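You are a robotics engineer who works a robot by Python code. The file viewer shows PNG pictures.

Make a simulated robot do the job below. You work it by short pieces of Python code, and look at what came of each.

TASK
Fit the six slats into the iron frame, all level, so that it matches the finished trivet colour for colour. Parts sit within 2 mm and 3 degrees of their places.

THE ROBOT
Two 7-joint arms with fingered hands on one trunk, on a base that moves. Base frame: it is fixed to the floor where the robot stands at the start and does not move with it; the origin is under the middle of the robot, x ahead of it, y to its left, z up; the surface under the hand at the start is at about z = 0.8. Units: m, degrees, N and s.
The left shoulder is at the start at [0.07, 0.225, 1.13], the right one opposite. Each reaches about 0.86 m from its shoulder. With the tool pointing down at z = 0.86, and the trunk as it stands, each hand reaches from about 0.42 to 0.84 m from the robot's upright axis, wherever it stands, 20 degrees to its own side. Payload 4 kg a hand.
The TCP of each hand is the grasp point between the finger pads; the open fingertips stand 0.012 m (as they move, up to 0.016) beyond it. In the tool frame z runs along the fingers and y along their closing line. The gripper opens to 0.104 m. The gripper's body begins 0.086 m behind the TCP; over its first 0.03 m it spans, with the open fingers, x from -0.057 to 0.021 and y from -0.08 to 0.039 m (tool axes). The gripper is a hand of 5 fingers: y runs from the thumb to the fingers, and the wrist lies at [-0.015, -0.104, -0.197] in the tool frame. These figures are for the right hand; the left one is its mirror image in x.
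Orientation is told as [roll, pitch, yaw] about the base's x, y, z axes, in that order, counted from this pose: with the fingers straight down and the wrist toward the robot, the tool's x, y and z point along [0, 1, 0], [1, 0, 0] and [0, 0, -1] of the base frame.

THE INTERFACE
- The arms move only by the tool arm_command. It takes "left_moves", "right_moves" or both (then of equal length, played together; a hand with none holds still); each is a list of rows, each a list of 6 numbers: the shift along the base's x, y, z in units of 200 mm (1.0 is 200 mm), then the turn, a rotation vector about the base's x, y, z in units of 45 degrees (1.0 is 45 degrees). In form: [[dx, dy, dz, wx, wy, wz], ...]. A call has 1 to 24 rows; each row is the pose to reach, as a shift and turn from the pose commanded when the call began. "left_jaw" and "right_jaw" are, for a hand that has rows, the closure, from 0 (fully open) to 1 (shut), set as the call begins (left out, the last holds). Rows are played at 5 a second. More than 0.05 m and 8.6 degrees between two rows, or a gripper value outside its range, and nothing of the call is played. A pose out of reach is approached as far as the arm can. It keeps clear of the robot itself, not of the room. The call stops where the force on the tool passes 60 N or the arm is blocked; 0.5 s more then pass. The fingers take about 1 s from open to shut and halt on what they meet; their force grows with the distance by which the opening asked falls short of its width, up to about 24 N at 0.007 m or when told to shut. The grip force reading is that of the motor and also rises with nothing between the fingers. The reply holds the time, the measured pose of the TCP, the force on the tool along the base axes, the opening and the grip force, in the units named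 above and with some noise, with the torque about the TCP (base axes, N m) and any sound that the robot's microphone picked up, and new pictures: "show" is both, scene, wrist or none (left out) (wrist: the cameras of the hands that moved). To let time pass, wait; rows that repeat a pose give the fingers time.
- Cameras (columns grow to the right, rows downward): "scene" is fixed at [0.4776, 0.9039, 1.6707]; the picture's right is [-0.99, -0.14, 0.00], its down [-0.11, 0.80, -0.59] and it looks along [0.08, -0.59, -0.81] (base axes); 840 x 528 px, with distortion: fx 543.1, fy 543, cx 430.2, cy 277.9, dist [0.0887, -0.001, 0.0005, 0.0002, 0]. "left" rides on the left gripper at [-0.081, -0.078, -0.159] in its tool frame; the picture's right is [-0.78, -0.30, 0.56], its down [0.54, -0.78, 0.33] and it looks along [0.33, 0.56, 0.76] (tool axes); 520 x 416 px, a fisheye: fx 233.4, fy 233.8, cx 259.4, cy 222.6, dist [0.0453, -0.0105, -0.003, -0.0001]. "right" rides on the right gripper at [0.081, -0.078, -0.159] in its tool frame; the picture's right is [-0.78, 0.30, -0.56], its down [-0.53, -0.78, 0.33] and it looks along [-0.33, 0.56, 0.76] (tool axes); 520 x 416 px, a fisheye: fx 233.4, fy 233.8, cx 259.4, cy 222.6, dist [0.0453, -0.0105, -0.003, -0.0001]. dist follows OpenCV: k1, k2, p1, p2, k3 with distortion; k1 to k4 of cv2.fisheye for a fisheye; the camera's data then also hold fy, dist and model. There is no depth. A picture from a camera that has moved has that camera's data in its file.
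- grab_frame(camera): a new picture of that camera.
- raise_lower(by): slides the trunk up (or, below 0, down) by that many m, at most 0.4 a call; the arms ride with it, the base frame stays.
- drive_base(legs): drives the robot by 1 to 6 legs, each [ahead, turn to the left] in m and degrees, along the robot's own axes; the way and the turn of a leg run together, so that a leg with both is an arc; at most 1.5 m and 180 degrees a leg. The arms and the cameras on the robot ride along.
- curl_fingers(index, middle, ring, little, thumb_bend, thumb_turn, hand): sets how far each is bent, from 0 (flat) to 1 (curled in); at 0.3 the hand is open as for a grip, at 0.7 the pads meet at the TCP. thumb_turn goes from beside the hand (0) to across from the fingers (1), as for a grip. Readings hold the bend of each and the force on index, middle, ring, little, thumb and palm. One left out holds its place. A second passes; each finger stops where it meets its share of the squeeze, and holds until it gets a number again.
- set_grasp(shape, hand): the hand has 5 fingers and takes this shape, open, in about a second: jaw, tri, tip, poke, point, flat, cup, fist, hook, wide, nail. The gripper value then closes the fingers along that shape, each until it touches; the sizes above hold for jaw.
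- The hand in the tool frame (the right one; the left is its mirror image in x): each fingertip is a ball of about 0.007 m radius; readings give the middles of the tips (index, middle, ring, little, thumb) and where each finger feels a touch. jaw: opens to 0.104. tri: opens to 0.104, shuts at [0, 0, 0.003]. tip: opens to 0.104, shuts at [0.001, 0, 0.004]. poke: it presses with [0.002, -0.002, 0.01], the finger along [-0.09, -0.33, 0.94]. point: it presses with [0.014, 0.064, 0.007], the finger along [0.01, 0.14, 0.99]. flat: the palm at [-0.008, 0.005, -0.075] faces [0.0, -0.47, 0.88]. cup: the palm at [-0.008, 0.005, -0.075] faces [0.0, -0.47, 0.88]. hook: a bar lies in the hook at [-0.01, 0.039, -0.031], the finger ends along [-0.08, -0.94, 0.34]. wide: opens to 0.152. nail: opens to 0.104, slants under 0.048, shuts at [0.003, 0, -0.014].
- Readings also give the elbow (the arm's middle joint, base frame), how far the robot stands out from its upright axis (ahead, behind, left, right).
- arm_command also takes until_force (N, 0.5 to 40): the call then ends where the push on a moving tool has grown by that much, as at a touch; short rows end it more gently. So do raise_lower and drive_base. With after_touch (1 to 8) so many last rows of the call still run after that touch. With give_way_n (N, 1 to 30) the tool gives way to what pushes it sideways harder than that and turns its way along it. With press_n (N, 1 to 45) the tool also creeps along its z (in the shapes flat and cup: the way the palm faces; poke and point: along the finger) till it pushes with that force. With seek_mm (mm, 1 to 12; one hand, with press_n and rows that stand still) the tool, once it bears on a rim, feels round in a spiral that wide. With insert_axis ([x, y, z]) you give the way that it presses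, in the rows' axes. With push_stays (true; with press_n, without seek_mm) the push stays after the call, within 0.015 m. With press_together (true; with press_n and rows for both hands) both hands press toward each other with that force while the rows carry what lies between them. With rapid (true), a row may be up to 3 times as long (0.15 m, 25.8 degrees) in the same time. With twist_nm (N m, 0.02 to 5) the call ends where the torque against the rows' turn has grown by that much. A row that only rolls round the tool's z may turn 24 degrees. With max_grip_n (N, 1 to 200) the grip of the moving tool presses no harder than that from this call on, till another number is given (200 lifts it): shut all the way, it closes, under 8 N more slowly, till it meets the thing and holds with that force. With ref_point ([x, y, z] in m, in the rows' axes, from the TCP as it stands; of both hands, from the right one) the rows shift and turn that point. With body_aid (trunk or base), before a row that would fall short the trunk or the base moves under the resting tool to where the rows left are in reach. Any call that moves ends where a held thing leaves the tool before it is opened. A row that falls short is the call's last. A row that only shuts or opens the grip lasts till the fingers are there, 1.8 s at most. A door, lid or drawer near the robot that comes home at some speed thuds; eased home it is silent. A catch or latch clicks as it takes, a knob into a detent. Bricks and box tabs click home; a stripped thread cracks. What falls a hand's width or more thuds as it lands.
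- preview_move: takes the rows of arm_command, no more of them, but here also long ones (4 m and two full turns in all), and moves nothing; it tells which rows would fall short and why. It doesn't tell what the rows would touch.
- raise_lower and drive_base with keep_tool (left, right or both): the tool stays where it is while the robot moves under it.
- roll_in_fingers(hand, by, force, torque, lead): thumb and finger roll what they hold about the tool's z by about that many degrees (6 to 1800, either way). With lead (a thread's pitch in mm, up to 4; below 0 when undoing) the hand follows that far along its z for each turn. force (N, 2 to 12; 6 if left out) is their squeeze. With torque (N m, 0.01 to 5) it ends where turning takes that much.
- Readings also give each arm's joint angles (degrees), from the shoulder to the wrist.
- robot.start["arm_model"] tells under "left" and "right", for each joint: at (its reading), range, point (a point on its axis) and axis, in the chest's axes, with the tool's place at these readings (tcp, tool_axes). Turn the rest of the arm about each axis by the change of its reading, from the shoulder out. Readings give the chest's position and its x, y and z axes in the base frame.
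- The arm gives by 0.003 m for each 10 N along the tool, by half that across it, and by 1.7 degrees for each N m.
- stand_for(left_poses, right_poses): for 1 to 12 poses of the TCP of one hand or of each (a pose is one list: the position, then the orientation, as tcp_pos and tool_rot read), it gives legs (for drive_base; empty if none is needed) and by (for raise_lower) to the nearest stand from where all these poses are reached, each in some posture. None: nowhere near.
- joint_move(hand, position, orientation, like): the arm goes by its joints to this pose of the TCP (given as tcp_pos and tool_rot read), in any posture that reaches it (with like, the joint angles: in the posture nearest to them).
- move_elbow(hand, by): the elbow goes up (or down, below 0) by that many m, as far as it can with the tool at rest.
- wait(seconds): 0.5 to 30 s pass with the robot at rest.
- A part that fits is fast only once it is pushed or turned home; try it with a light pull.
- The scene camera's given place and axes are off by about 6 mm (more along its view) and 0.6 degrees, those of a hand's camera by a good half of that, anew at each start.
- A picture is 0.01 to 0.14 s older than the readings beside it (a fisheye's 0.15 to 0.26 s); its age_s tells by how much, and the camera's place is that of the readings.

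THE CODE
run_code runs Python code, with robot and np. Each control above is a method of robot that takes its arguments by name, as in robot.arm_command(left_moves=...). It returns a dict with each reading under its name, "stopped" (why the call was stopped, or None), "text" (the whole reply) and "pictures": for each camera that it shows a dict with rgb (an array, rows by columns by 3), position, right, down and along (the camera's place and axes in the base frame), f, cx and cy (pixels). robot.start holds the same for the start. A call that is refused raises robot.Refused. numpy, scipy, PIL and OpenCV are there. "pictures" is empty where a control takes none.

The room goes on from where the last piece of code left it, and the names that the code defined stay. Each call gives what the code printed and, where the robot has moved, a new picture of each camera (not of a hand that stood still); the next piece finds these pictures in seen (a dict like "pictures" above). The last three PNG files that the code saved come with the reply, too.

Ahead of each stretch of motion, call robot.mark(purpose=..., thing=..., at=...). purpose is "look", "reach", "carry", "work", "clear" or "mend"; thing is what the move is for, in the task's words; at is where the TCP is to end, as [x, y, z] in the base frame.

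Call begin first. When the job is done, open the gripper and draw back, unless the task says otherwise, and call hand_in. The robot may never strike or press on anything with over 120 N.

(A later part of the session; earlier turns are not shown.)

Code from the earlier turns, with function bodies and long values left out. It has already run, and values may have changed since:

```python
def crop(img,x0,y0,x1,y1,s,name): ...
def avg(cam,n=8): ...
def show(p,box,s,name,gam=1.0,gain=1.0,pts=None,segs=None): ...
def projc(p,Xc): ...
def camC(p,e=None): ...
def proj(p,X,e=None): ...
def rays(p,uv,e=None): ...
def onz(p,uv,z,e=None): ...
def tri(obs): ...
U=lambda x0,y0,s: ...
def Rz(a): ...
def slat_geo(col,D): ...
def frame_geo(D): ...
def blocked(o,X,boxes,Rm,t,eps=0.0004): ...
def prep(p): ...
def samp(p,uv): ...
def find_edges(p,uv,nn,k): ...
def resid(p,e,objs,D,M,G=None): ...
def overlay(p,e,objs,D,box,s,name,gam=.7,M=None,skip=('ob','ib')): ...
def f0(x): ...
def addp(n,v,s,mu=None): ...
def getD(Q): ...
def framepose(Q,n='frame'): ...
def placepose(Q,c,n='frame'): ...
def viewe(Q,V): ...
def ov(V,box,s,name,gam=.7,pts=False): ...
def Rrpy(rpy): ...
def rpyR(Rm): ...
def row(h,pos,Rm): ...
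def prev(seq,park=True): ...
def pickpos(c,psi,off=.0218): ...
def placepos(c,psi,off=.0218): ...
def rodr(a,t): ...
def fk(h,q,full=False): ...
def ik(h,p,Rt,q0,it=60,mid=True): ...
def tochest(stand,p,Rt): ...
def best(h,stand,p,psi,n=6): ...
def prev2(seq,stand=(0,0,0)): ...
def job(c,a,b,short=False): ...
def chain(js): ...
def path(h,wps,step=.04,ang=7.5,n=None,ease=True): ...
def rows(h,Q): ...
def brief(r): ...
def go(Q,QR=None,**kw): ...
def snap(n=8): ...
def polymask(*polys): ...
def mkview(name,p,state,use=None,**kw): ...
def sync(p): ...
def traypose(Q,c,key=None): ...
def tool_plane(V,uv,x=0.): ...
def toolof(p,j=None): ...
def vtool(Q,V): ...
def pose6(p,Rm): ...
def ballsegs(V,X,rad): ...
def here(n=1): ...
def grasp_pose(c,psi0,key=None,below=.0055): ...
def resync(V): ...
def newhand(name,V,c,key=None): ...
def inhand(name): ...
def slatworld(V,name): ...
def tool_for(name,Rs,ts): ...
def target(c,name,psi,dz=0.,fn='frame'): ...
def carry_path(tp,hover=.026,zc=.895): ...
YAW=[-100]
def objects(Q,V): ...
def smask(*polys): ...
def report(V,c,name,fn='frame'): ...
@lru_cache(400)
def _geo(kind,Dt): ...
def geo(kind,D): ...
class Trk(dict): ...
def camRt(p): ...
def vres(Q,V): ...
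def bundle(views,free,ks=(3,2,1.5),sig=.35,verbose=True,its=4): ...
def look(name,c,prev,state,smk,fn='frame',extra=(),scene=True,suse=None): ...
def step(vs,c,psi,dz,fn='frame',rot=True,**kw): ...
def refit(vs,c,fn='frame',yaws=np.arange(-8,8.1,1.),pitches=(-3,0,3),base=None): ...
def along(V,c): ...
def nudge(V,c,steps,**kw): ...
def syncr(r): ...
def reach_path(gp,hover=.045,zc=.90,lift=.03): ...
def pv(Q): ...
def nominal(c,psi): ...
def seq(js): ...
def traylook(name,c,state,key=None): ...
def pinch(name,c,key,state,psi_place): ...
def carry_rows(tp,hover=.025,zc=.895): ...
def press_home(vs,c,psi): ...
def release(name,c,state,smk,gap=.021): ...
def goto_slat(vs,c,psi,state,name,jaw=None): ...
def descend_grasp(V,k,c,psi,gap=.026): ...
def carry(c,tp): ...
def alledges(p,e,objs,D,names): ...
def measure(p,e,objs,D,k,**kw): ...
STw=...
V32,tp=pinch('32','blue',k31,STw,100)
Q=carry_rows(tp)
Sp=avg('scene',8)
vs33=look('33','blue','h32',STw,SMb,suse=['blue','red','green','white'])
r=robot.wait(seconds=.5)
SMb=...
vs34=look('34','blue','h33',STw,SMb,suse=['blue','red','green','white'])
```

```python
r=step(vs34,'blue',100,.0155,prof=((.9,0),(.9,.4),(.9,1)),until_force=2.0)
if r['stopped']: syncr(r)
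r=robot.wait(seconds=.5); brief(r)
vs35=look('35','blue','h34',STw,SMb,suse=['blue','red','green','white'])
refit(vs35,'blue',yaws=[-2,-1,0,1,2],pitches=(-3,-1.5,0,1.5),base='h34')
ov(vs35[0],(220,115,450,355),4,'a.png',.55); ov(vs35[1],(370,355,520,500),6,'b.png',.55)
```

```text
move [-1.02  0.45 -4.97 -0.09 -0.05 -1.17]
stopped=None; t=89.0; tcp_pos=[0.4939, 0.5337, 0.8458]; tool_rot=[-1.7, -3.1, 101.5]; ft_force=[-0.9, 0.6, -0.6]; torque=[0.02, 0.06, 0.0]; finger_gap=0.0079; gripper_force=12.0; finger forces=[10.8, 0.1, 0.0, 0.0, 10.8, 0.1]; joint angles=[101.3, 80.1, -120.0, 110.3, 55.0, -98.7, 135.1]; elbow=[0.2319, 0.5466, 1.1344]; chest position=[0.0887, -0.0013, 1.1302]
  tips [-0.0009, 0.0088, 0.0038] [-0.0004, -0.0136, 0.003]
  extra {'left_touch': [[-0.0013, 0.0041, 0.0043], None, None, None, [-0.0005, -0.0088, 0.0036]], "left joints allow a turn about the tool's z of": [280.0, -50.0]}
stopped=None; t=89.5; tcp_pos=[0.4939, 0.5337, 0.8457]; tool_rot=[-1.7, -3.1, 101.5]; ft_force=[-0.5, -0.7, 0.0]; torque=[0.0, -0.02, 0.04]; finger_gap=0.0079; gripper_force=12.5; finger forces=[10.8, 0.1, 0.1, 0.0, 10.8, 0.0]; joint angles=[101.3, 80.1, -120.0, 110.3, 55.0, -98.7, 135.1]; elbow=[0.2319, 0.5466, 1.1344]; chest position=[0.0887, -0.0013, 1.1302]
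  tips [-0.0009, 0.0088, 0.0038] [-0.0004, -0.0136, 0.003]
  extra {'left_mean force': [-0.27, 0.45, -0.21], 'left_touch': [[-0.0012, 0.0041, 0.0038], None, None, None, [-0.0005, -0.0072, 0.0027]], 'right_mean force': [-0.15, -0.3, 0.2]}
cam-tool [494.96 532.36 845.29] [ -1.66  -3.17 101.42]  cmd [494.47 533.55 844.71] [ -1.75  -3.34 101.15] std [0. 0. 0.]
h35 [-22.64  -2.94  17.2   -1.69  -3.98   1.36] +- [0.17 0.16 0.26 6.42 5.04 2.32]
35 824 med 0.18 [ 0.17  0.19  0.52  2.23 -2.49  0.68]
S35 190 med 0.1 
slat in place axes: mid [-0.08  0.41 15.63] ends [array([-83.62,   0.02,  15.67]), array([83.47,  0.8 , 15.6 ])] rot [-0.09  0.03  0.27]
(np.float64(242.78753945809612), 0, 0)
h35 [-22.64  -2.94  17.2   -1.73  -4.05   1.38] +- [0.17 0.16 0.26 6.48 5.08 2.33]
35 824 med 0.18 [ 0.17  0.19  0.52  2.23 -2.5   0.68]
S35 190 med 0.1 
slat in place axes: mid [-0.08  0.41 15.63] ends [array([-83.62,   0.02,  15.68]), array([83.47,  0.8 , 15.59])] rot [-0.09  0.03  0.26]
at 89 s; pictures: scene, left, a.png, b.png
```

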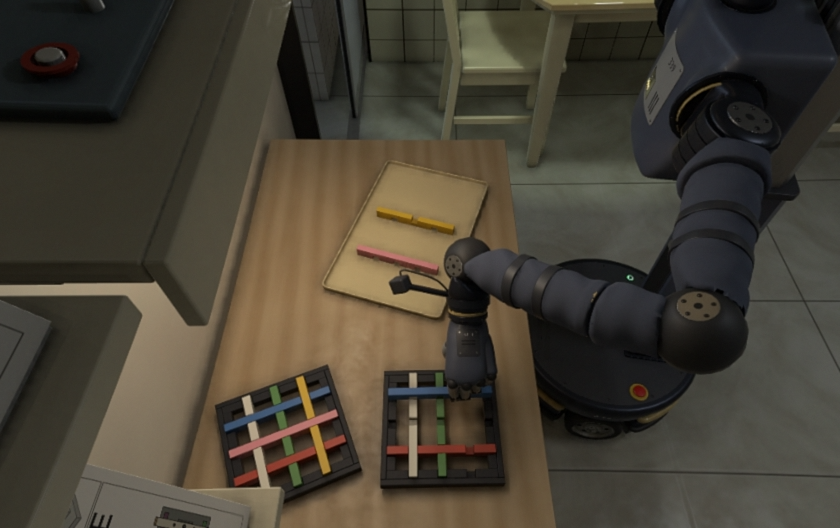

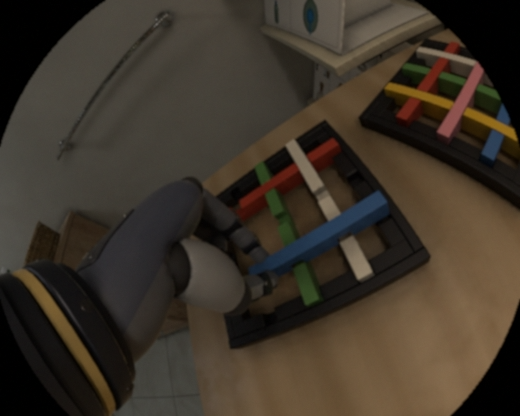

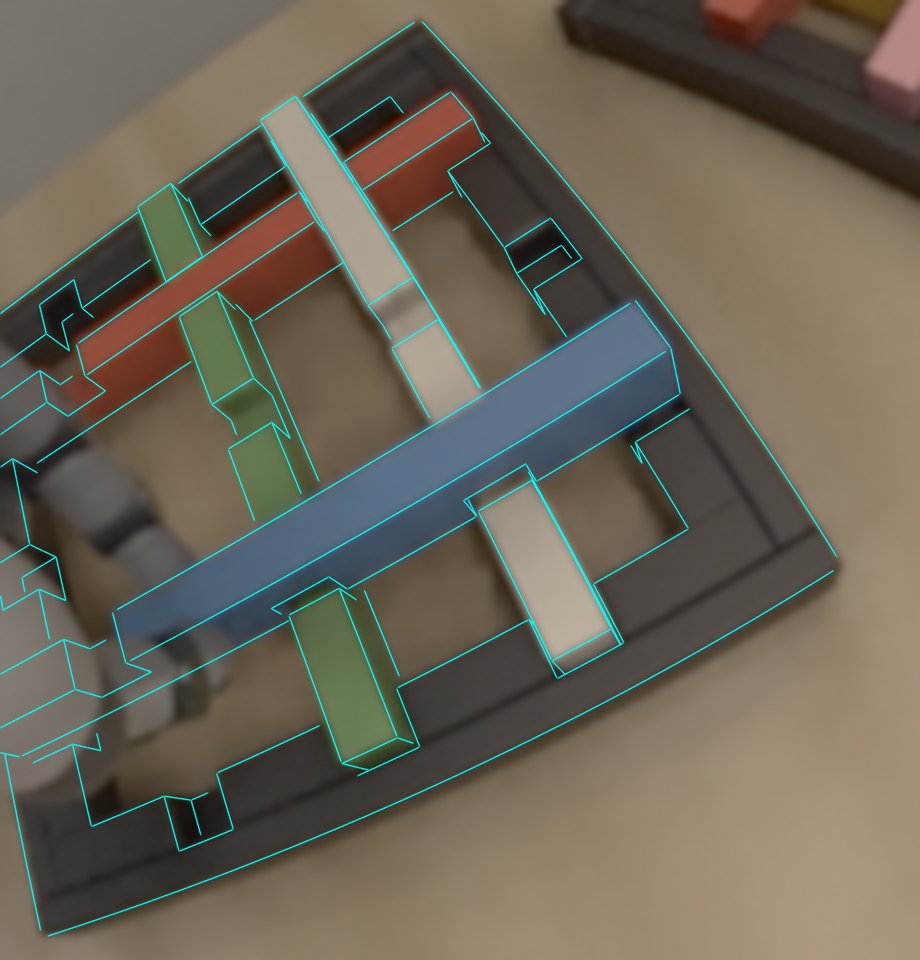

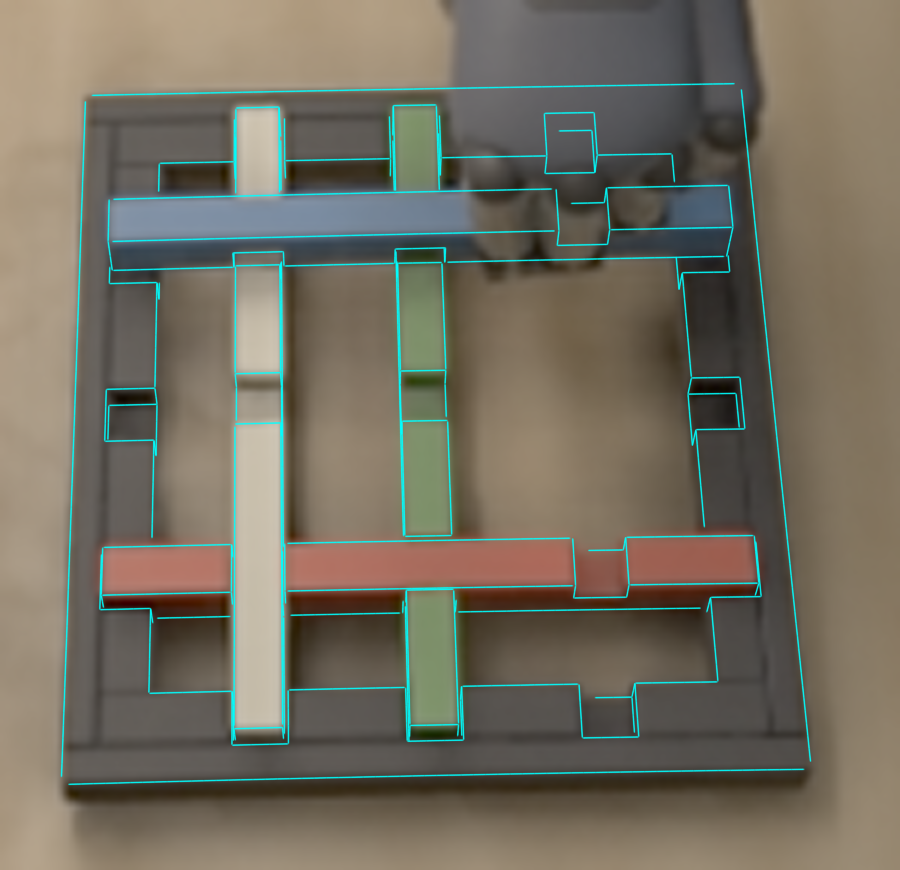

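```python
r=step(vs35,'blue',100,.006,prof=((.9,.15),(.9,.55),(.9,1)),until_force=2.5)
if r['stopped']: syncr(r)
r=robot.wait(seconds=.5); brief(r)
SMb=smask([[444,290],[494,290],[501,365],[499,387],[492,390],[485,392],[484,399],[475,401],[474,408],[449,409],[445,392],[441,350]])
vs36=look('36','blue','h35',STw,SMb,suse=['blue','red','green','white'])
refit(vs36,'blue',yaws=[-1,0,1],pitches=(-4,-2,0,2,4),base='h35')
ov(vs36[0],(220,115,450,355),4,'a.png',.55); ov(vs36[1],(370,355,520,500),6,'b.png',.55)
```

```text
move [-0.16  0.52 -9.62  0.03  0.09 -0.27]
stopped=None; t=90.5; tcp_pos=[0.4942, 0.533, 0.8353]; tool_rot=[-1.8, -3.2, 101.5]; ft_force=[-0.1, -0.2, 0.4]; torque=[0.01, -0.02, -0.03]; finger_gap=0.0079; gripper_force=12.3; finger forces=[10.9, 0.0, 0.1, 0.0, 10.8, 0.1]; joint angles=[99.9, 79.6, -120.3, 109.6, 54.6, -97.3, 135.9]; elbow=[0.2338, 0.5449, 1.1322]; chest position=[0.0887, -0.0012, 1.1302]
  tips [-0.0009, 0.0088, 0.0038] [-0.0004, -0.0136, 0.003]
  extra {'left_touch': [[-0.0011, 0.0039, 0.0031], None, None, None, [-0.0011, -0.0082, 0.0025]], "left joints allow a turn about the tool's z of": [280.0, -50.0]}
stopped=None; t=91.0; tcp_pos=[0.4942, 0.5329, 0.8353]; tool_rot=[-1.7, -3.2, 101.5]; ft_force=[0.4, -0.1, -0.1]; torque=[0.04, 0.01, -0.02]; finger_gap=0.0079; gripper_force=11.9; finger forces=[10.8, 0.1, 0.0, 0.1, 10.7, 0.0]; joint angles=[99.9, 79.6, -120.3, 109.6, 54.6, -97.3, 135.9]; elbow=[0.2338, 0.5449, 1.1322]; chest position=[0.0887, -0.0012, 1.1302]
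  tips [-0.0009, 0.0088, 0.0038] [-0.0004, -0.0136, 0.003]
  extra {'left_mean force': [-0.56, 0.05, -0.05], 'left_touch': [[-0.0012, 0.0042, 0.0051], None, None, None, [-0.0002, -0.0076, 0.0029]], 'right_mean force': [-0.14, 0.24, -0.32]}
cam-tool [495.29 534.64 836.3 ] [ -1.68  -3.13 101.38]  cmd [494.37 533.38 835.49] [ -1.53  -3.25 101.13] std [0. 0. 0.]
h36 [-22.61  -3.    16.97  -9.51  -1.37   3.58] +- [0.17 0.16 0.25 6.93 5.1  2.36]
36 803 med 0.17 [ 0.53  1.47  0.24  1.88 -3.43  0.71]
S36 194 med 0.1 
slat in place axes: mid [-0.32 -0.43  6.45] ends [array([-83.87,  -0.52,   6.54]), array([83.23, -0.35,  6.35])] rot [-0.61  0.07  0.06]
(np.float64(260.5811268953147), 0, 0)
h36 [-22.61  -3.    16.97  -9.78  -1.42   3.6 ] +- [0.17 0.16 0.25 7.01 5.14 2.37]
36 803 med 0.17 [ 0.53  1.47  0.24  1.88 -3.43  0.71]
S36 194 med 0.1 
slat in place axes: mid [-0.32 -0.44  6.45] ends [array([-83.87,  -0.52,   6.54]), array([83.23, -0.35,  6.35])] rot [-0.63  0.07  0.06]
at 91 s; pictures: scene, left, a.png, b.png
```

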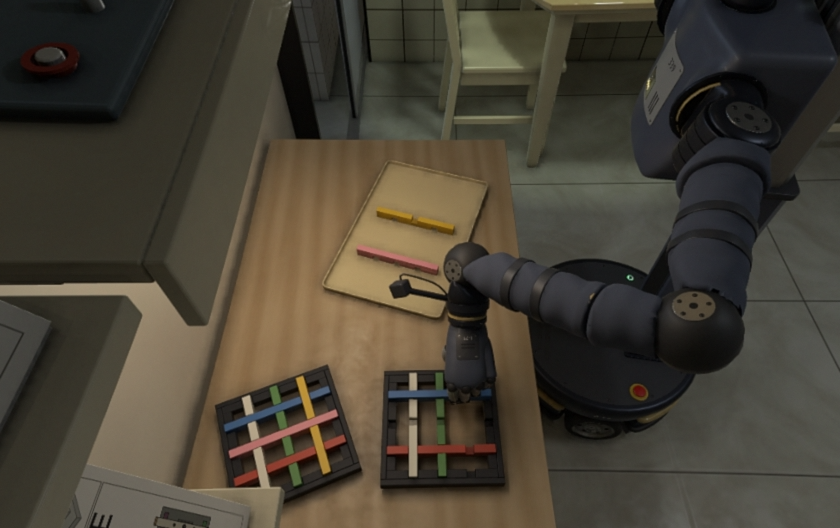

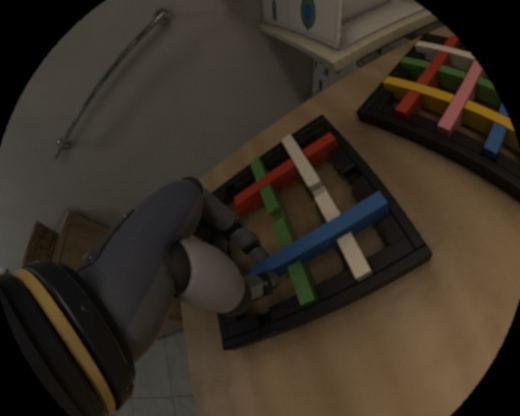

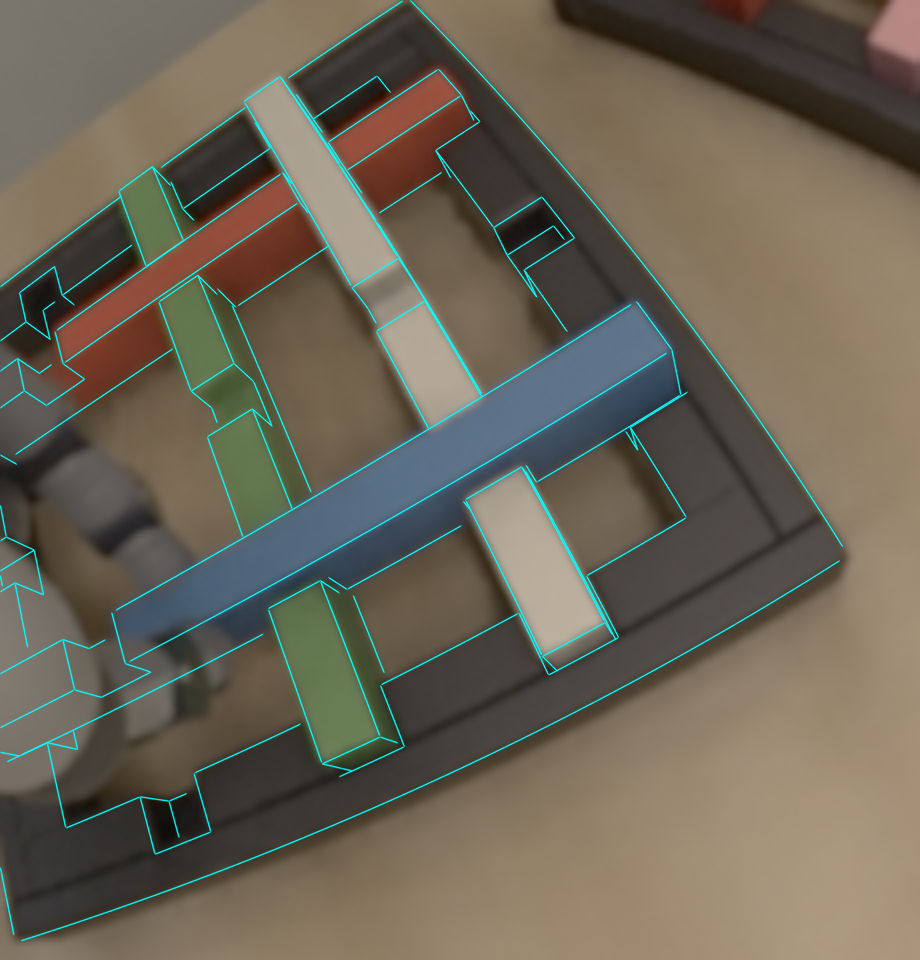

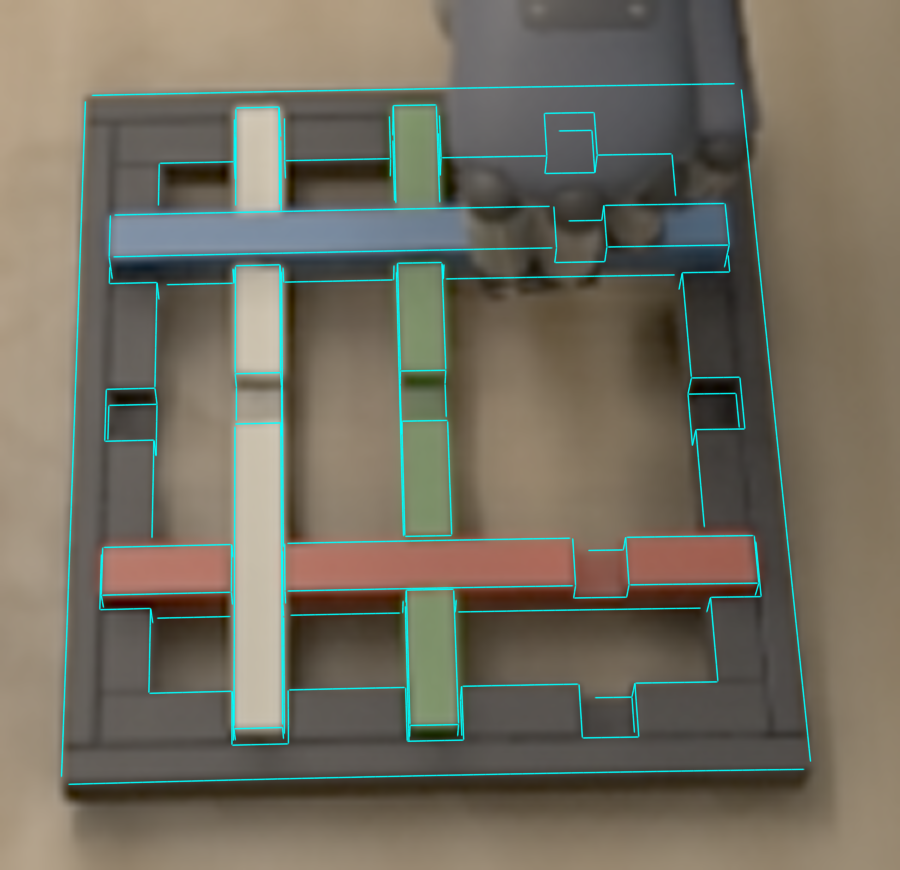

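```python
r=press_home(vs36,'blue',100)
ez=target('blue','h36',100)[2]; print('tcp z',r['left_tcp_pos'][2],'expected',ez)
if r['stopped'] and r['left_tcp_pos'][2]<ez+.0015:
    SMb=smask([[444,290],[494,290],[501,365],[499,390],[492,393],[485,395],[484,402],[475,404],[474,411],[449,412],[445,395],[441,350]])
    vs37,STb=release('37','blue',STw,SMb,gap=.021)
    ov(vs37[0],(220,115,450,355),4,'a.png',.55)
```

```text
move [-0.24 -0.49 -9.45  0.    0.    0.  ]
stopped=stopped in row 4 (left hand): the force on the tool changed by as much as was asked; the commanded pose now lies on the row's line, as far along as the tool got; t=92.5; tcp_pos=[0.4935, 0.5333, 0.83]; tool_rot=[-1.8, -3.1, 101.4]; ft_force=[-0.3, 1.0, 1.0]; torque=[-0.03, -0.01, -0.03]; finger_gap=0.0078; gripper_force=12.6; finger forces=[11.9, 0.0, 0.0, 0.1, 11.2, 0.0]; joint angles=[98.9, 79.3, -120.5, 109.2, 54.3, -96.4, 136.6]; elbow=[0.2368, 0.5461, 1.1311]; chest position=[0.0885, -0.0014, 1.1301]
  tips [-0.0009, 0.0088, 0.0038] [-0.0001, -0.012, 0.0033]
  extra {'left_touch': [[-0.0013, 0.004, 0.0038], None, None, None, [-0.0016, -0.0079, 0.003]], "left joints allow a turn about the tool's z of": [280.0, -50.0], 'stopped in row 4 (left hand)': "the force on the tool changed by as much as was asked; the commanded pose now lies on the row's line, as far along as the tool got"}
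tcp z 0.83 expected 0.8292736060484558
stopped=None; t=94.0; tcp_pos=[0.4936, 0.5332, 0.8295]; tool_rot=[-1.7, -3.2, 101.6]; ft_force=[0.2, -0.6, -0.3]; torque=[0.0, -0.01, 0.01]; finger_gap=0.0204; gripper_force=0.0; finger forces=[0.0, 0.1, 0.0, 0.1, 0.1, 0.0]; joint angles=[98.8, 79.2, -120.5, 109.2, 54.3, -96.4, 136.7]; elbow=[0.2368, 0.5461, 1.1311]; chest position=[0.0887, -0.0013, 1.1302]
  tips [-0.0002, 0.0183, 0.004] [0.0003, -0.0185, 0.0031]
  extra {'left_mean force': [-0.02, 0.22, 0.75], 'right_mean force': [-0.07, 0.1, 0.03], "left joints allow a turn about the tool's z of": [280.0, -50.0]}
cam-tool [495.7  532.24 828.17] [ -1.76  -3.12 101.4 ]  cmd [493.5 533.3 830. ] [ -1.8  -3.1 101.4] std [0. 0. 0.]
pl_blue [  0.09  -0.18  -0.   -11.93  -1.98  -0.03] +- [0.2  0.17 0.27 6.95 5.23 2.71]
pl_green [-0.01  0.06 -0.09 -1.72  0.   -2.32] +- [0.16 0.12 0.17 4.37 0.97 1.51]
pl_red [ 0.57  0.45 -0.02  2.    0.15 -2.27] +- [0.21 0.13 0.12 4.68 0.95 1.92]
pl_white [ 0.11 -0.18  0.03  0.96  0.1  -2.81] +- [0.15 0.12 0.18 4.76 0.98 1.39]
37 791 med 0.14 [-0.72 -0.17  0.92  2.29 -2.61  0.48]
S37 205 med 0.13
at 94 s; pictures: scene, left, a.png
```

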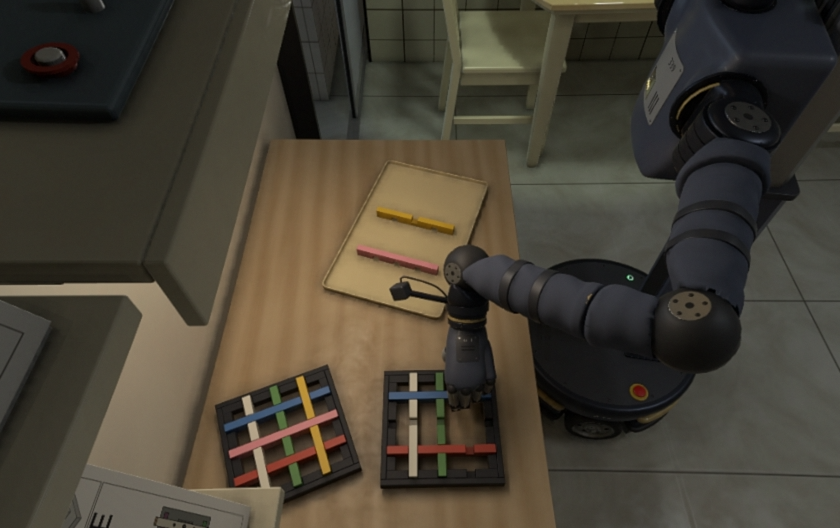

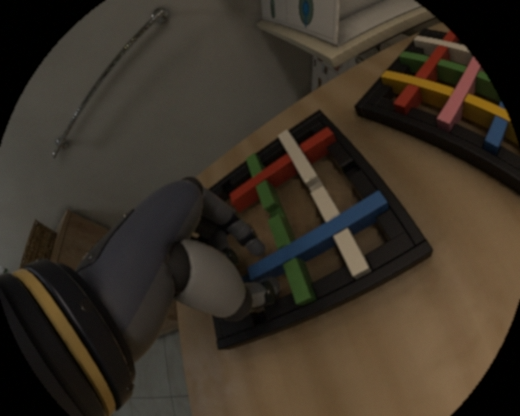

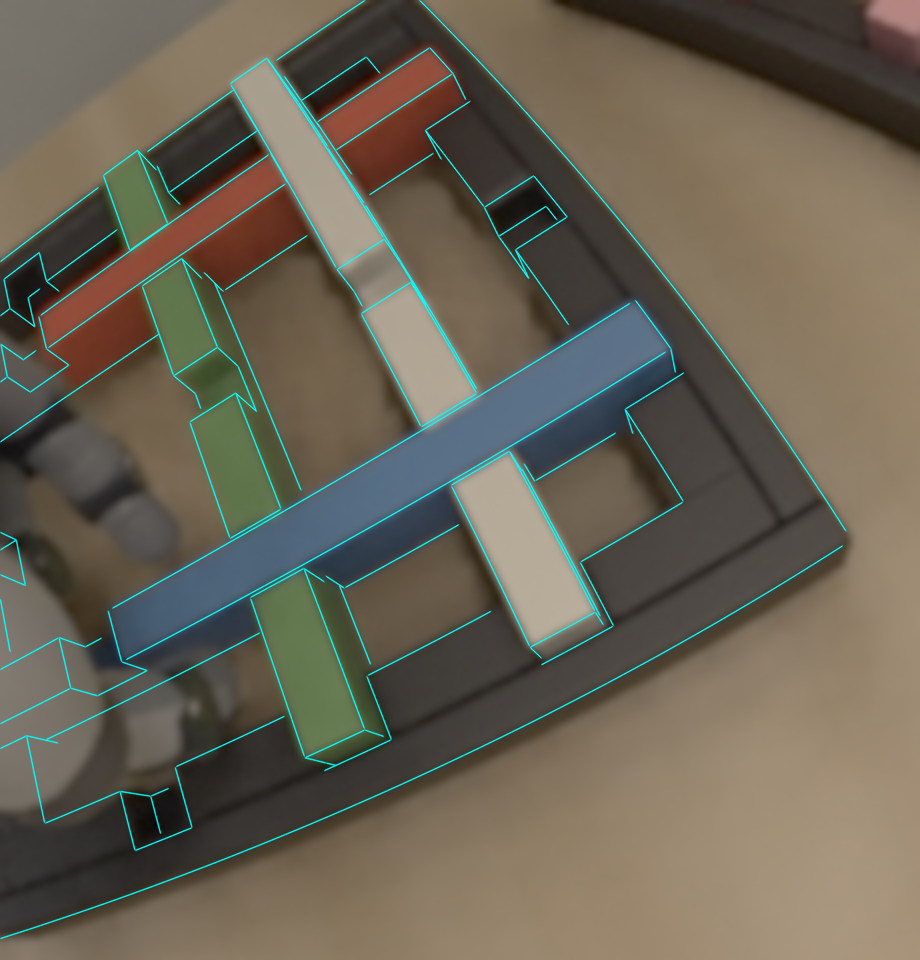

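```python
V38,k38=goto_slat(vs37,'yellow',81,STb,'38')
if V38: ov(V38,(200,110,480,416),3.5,'a.png',.55)
```

```text
14 every row is in reach
stopped=None; t=97.3; tcp_pos=[0.6026, 0.16, 0.8526]; tool_rot=[-0.1, -3.7, 81.4]; ft_force=[0.4, -0.3, -0.7]; torque=[-0.03, -0.05, -0.07]; finger_gap=0.0204; gripper_force=0.1; finger forces=[0.0, 0.0, 0.0, 0.0, 0.1, 0.0]; joint angles=[98.5, 18.6, -116.8, 96.3, 80.0, -103.1, 157.7]; elbow=[0.4736, 0.3128, 1.1679]; chest position=[0.0883, 0.0005, 1.131]
  tips [-0.0002, 0.0183, 0.004] [0.0003, -0.0185, 0.0031]
  extra {"left joints allow a turn about the tool's z of": [120.0, -20.0]}
stopped=None; t=97.9; tcp_pos=[0.603, 0.1598, 0.8529]; tool_rot=[-0.2, -3.6, 81.4]; ft_force=[-0.5, 0.9, 0.8]; torque=[0.05, -0.01, 0.0]; finger_gap=0.0204; gripper_force=0.0; finger forces=[0.1, 0.0, 0.0, 0.0, 0.0, 0.0]; joint angles=[98.5, 18.6, -116.8, 96.4, 80.0, -103.0, 157.7]; elbow=[0.4736, 0.3128, 1.1679]; chest position=[0.0884, 0.0003, 1.131]
  tips [-0.0002, 0.0183, 0.004] [0.0003, -0.0185, 0.0031]
  extra {'left_mean force': [0.38, 0.07, 0.07], 'right_mean force': [-0.2, -0.12, -0.03]}
cam-tool [604.27 158.65 852.12] [-0.21 -3.79 81.36]  cmd [604.61 160.33 852.7 ] [ 0.   -4.   81.29] std [0. 0. 0.]
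t38 [ 625.98  156.13 -150.42] +- [0.4  0.32 2.5 ]
38 273 med 0.08 [-1.12 -0.6  -0.11  1.04 -1.8  -0.2 ]
shift [ 0.02 -0.43  0.09]
at 98 s; pictures: scene, left, a.png
```

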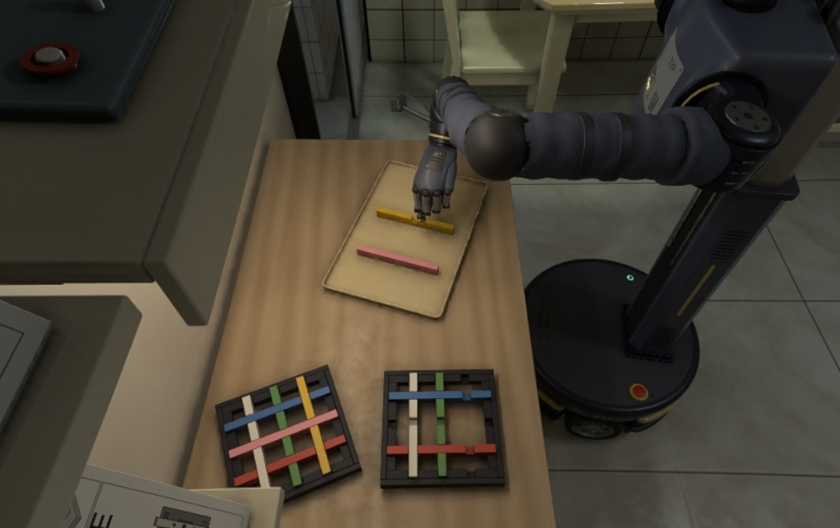

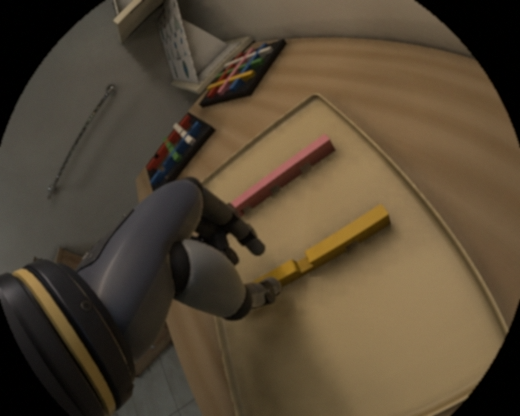

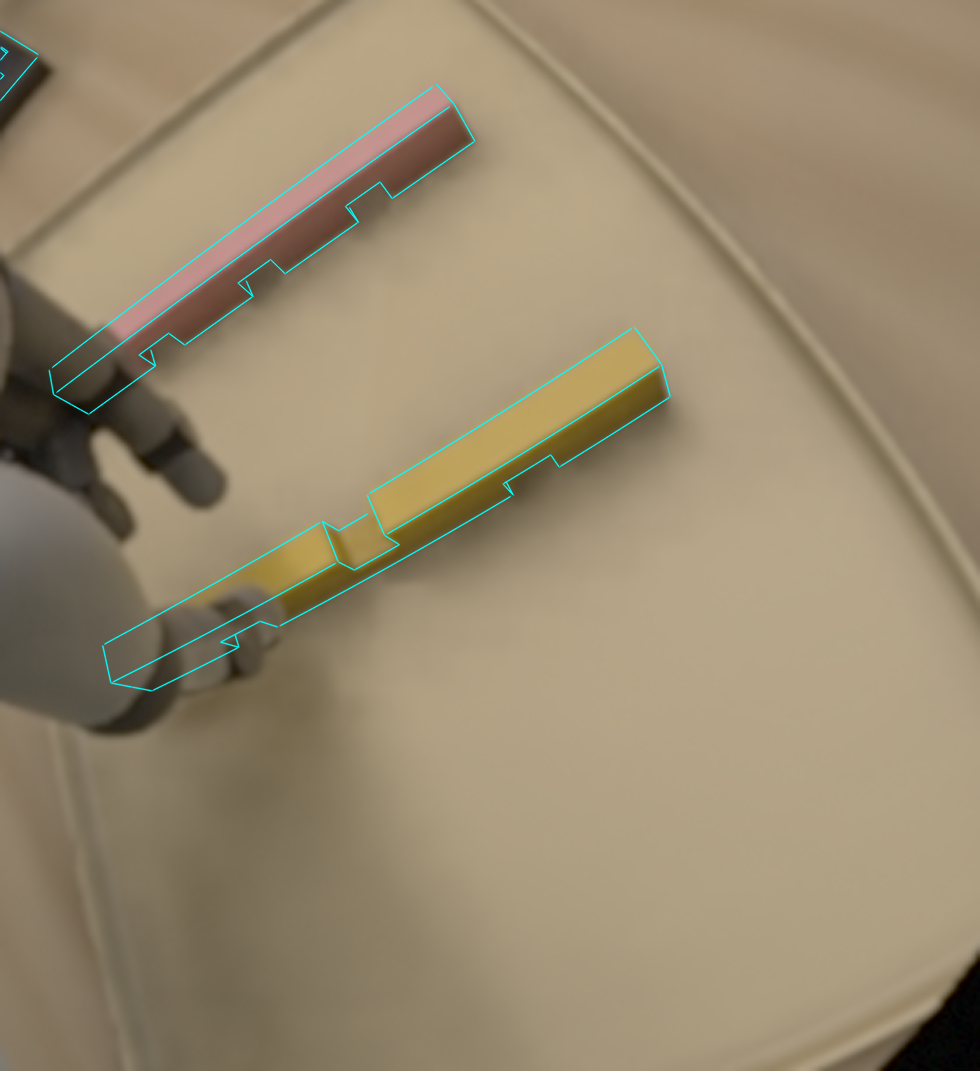

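```python
r=descend_grasp(V38,k38,'yellow',81)
```

```text
move [  0.9    0.19 -26.6    0.15  -0.1    0.01]
stopped=None; t=99.3; tcp_pos=[0.6047, 0.1611, 0.825]; tool_rot=[-0.2, -3.7, 81.4]; ft_force=[0.0, 0.5, 0.4]; torque=[-0.03, 0.0, 0.01]; finger_gap=0.0233; gripper_force=0.2; finger forces=[0.0, 0.0, 0.1, 0.0, 0.1, 0.1]; joint angles=[95.5, 17.9, -117.9, 94.4, 77.7, -101.2, 158.1]; elbow=[0.4777, 0.3086, 1.1534]; chest position=[0.0887, 0.0002, 1.131]
  tips [0.0001, 0.0189, 0.0045] [-0.0004, -0.0212, 0.0028]
  extra {"left joints allow a turn about the tool's z of": [120.0, -20.0]}
at 99 s; pictures: scene, left
```

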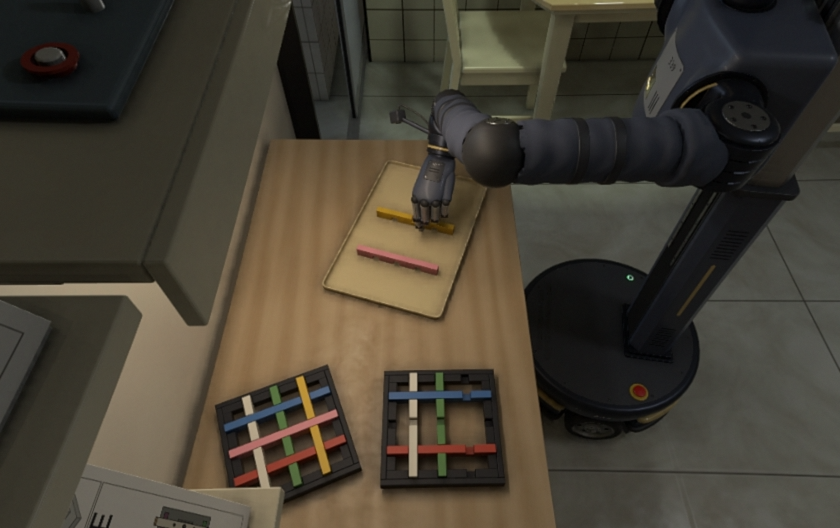

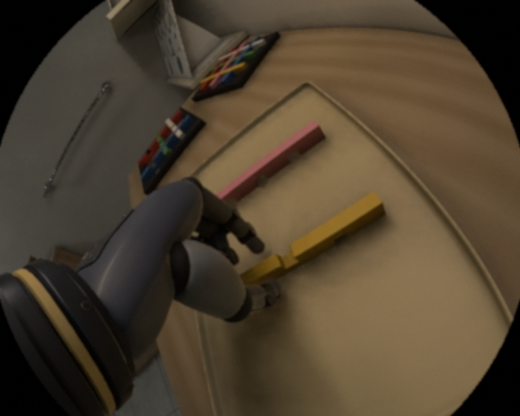

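```python
V39,tp=pinch('39','yellow',k38,STb,10)
ov(V39,(220,130,440,350),4,'a.png',.55)
```

```text
stopped=None; t=100.8; tcp_pos=[0.6045, 0.1612, 0.8252]; tool_rot=[-0.2, -3.6, 81.4]; ft_force=[0.1, -0.3, 0.4]; torque=[0.03, 0.02, -0.02]; finger_gap=0.0065; gripper_force=11.5; finger forces=[11.5, 0.0, 0.1, 0.0, 11.7, 0.0]; joint angles=[95.5, 17.9, -117.9, 94.5, 77.7, -101.2, 158.1]; elbow=[0.4818, 0.3114, 1.1545]; chest position=[0.0886, 0.0002, 1.131]
  tips [-0.0012, 0.0091, 0.0038] [-0.0008, -0.0121, 0.0028]
  extra {'left_mean force': [0.07, 0.08, 0.35], 'left_touch': [[-0.001, 0.0059, 0.0042], None, None, None, [0.0002, -0.0075, 0.0028]], 'right_mean force': [-0.03, -0.01, -0.13], "left joints allow a turn about the tool's z of": [120.0, -20.0]}
cam-tool [605.89 160.92 825.49] [-0.32 -3.75 81.35]  cmd [604.62 159.87 826.7 ] [ 0.   -4.   81.38] std [0. 0. 0.]
h39 [-20.41  -2.67  16.88 -14.55   4.7   34.52] +- [ 0.22  0.33  0.72  7.83 20.43  8.84]
39 288 med 0.07 [-0.35 -0.46  0.28  0.89 -1.18  1.39]
slat [0.6258 0.1571 0.8089] [  0.8848   0.4993 -10.6271] tray [0.626  0.1561 0.8091] -8.618503718004183
place [ 0.464   0.5917  0.8295 -0.7075 -2.9024 12.2063]
at 101 s; pictures: scene, left, a.png
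```

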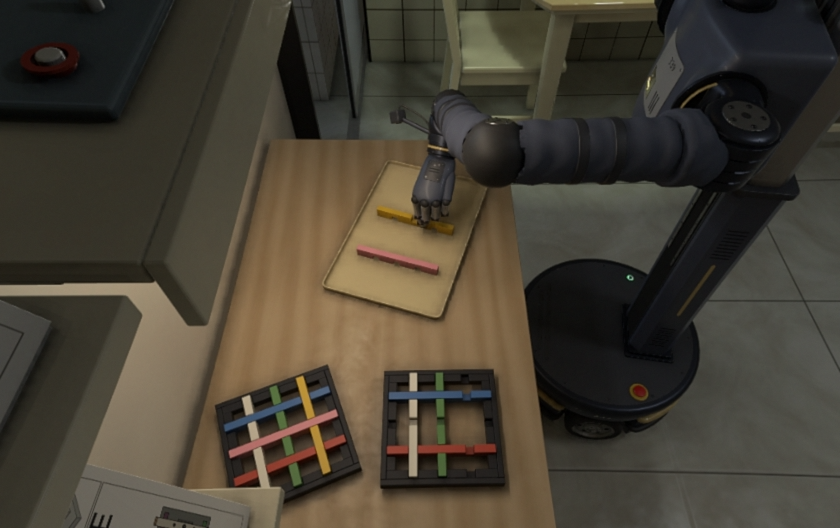

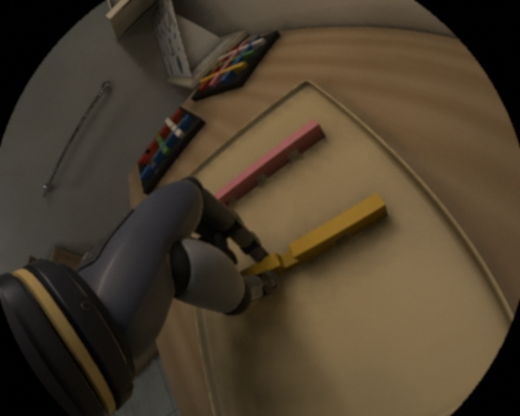

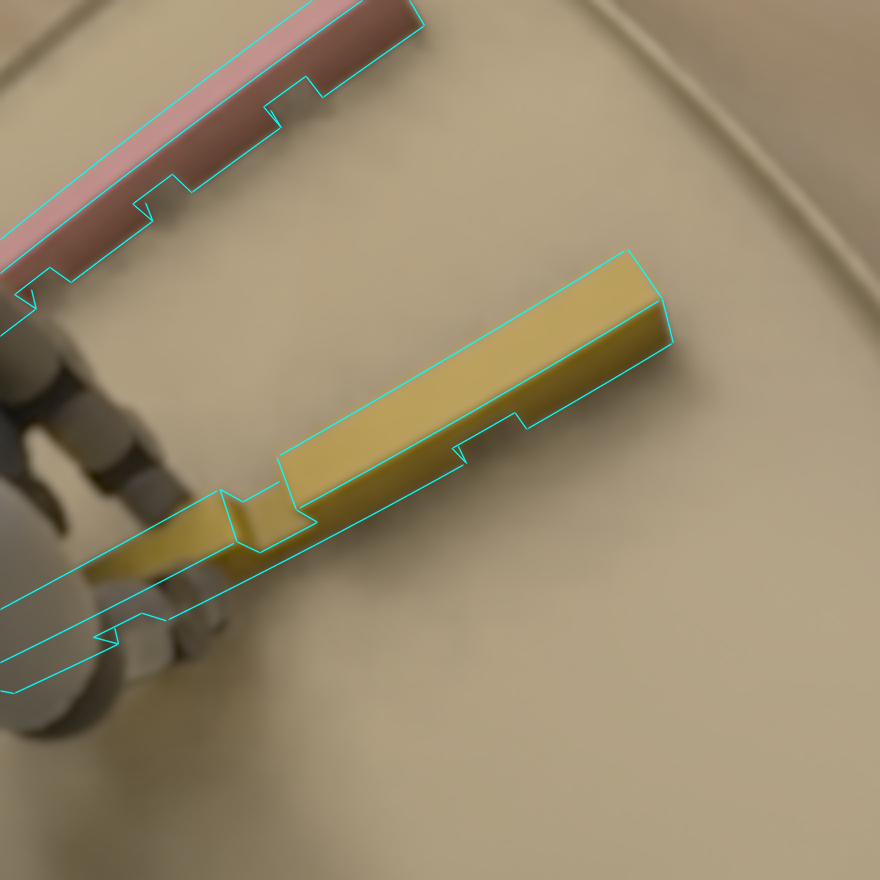

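```python
tp[3]=-1.1
r=carry('yellow',tp)
Sp=avg('scene',8); show(Sp,(350,330,530,510),6,'b.png',gam=.55)
```

```text
16 every row is in reach
stopped=None; t=104.5; tcp_pos=[0.4635, 0.5917, 0.8536]; tool_rot=[-0.9, -3.3, 12.1]; ft_force=[-0.2, -0.1, -0.3]; torque=[0.03, 0.0, 0.0]; finger_gap=0.0064; gripper_force=12.1; finger forces=[11.5, 0.0, 0.0, 0.1, 11.5, 0.1]; joint angles=[109.7, 115.5, -116.9, 106.5, 75.2, -43.8, 7.8]; elbow=[0.0434, 0.5302, 1.0816]; chest position=[0.0908, -0.0001, 1.1338]
  tips [-0.0012, 0.0091, 0.0038] [-0.0008, -0.0121, 0.0028]
  extra {'left_touch': [[-0.0013, 0.0051, 0.0037], None, None, None, [0.0003, -0.0073, 0.0027]], "left joints allow a turn about the tool's z of": [170.0, -160.0]}
stopped=None; t=105.0; tcp_pos=[0.4632, 0.5915, 0.8533]; tool_rot=[-0.9, -3.3, 12.1]; ft_force=[0.8, -0.6, -0.1]; torque=[0.03, 0.02, 0.05]; finger_gap=0.0064; gripper_force=12.3; finger forces=[11.4, 0.0, 0.1, 0.1, 11.5, 0.0]; joint angles=[109.7, 115.6, -116.9, 106.6, 75.0, -43.8, 8.0]; elbow=[0.0434, 0.5302, 1.0816]; chest position=[0.0906, 0.0, 1.1338]
  tips [-0.0012, 0.0091, 0.0038] [-0.0008, -0.0121, 0.0028]
  extra {'left_mean force': [-0.09, 0.17, -0.39], 'left_touch': [[-0.001, 0.0057, 0.0042], None, None, None, [0.0002, -0.0067, 0.0022]], 'right_mean force': [0.16, -0.03, 0.07]}
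at 105 s; pictures: scene, left, b.png
```

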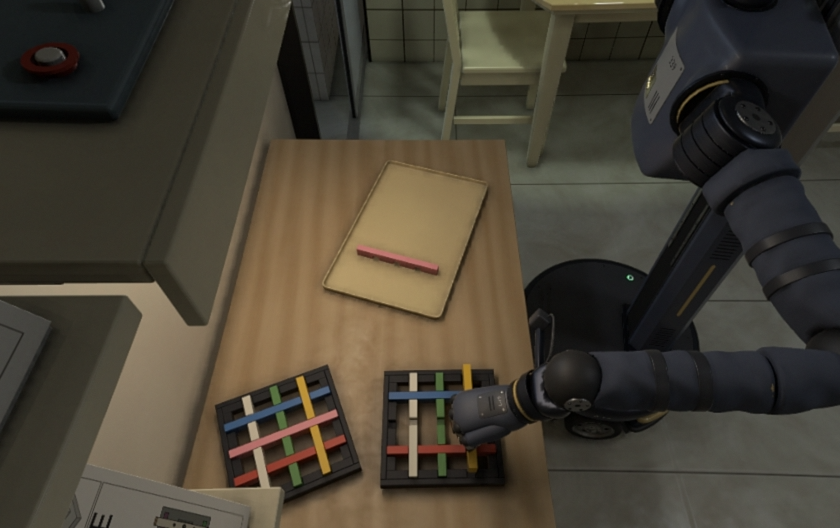

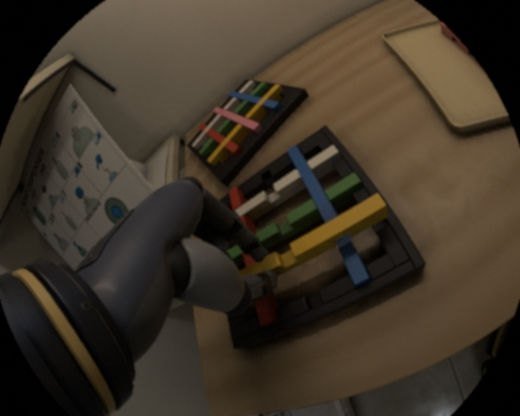

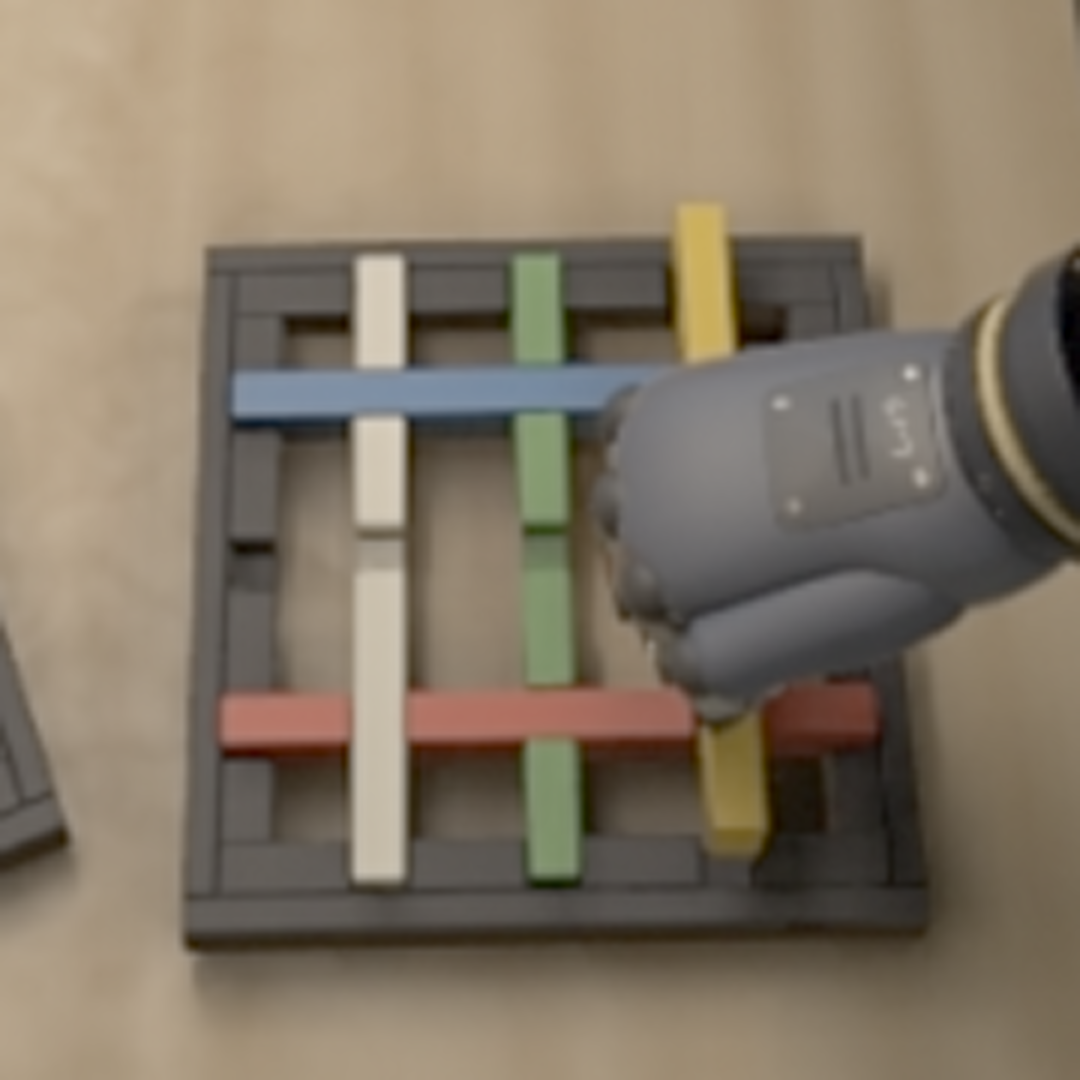

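```python
SMy=smask([[446,398],[456,391],[474,388],[492,383],[510,382],[540,350],[840,340],[840,420],[512,432],[482,445],[476,450],[470,454],[462,451],[456,440],[446,420]])
vs40=look('40','yellow','h39',STb,SMy,suse=['yellow','blue','red','green','white'])
refit(vs40,'yellow',yaws=[-3,-2,-1,0,1,2,3],pitches=(-1.5,0,1.5),base='h39')
ov(vs40[0],(220,115,450,355),4.5,'a.png',.55); ov(vs40[1],(370,355,520,500),7,'b.png',.55)
```

```text
cam-tool [463.36 590.5  854.69] [-0.8  -3.13 11.94]  cmd [463.97 591.72 854.5 ] [-1.1  -2.9  12.21] std [0. 0. 0.]
h40 [-20.77  -2.49  16.02 -16.75  15.7    3.48] +- [0.23 0.16 0.36 5.99 6.19 2.52]
40 698 med 0.16 [ 0.46  0.22 -0.07  1.87 -0.03 -1.04]
S40 215 med 0.11 
slat in place axes: mid [ 1.93 -0.68 25.89] ends [array([-81.61,  -0.08,  27.06]), array([85.46, -1.29, 24.72])] rot [ 1.27  0.8  -0.42]
(np.float64(179.34272261498603), 0, 0)
h40 [-20.77  -2.48  16.02 -17.06  15.97   3.37] +- [0.23 0.16 0.36 6.05 6.25 2.53]
40 698 med 0.16 [ 0.46  0.22 -0.07  1.88 -0.02 -1.04]
S40 215 med 0.11 
slat in place axes: mid [ 1.92 -0.68 25.89] ends [array([-81.62,  -0.08,  27.08]), array([85.46, -1.28, 24.7 ])] rot [ 1.29  0.82 -0.41]
at 105 s; pictures: a.png, b.png
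```

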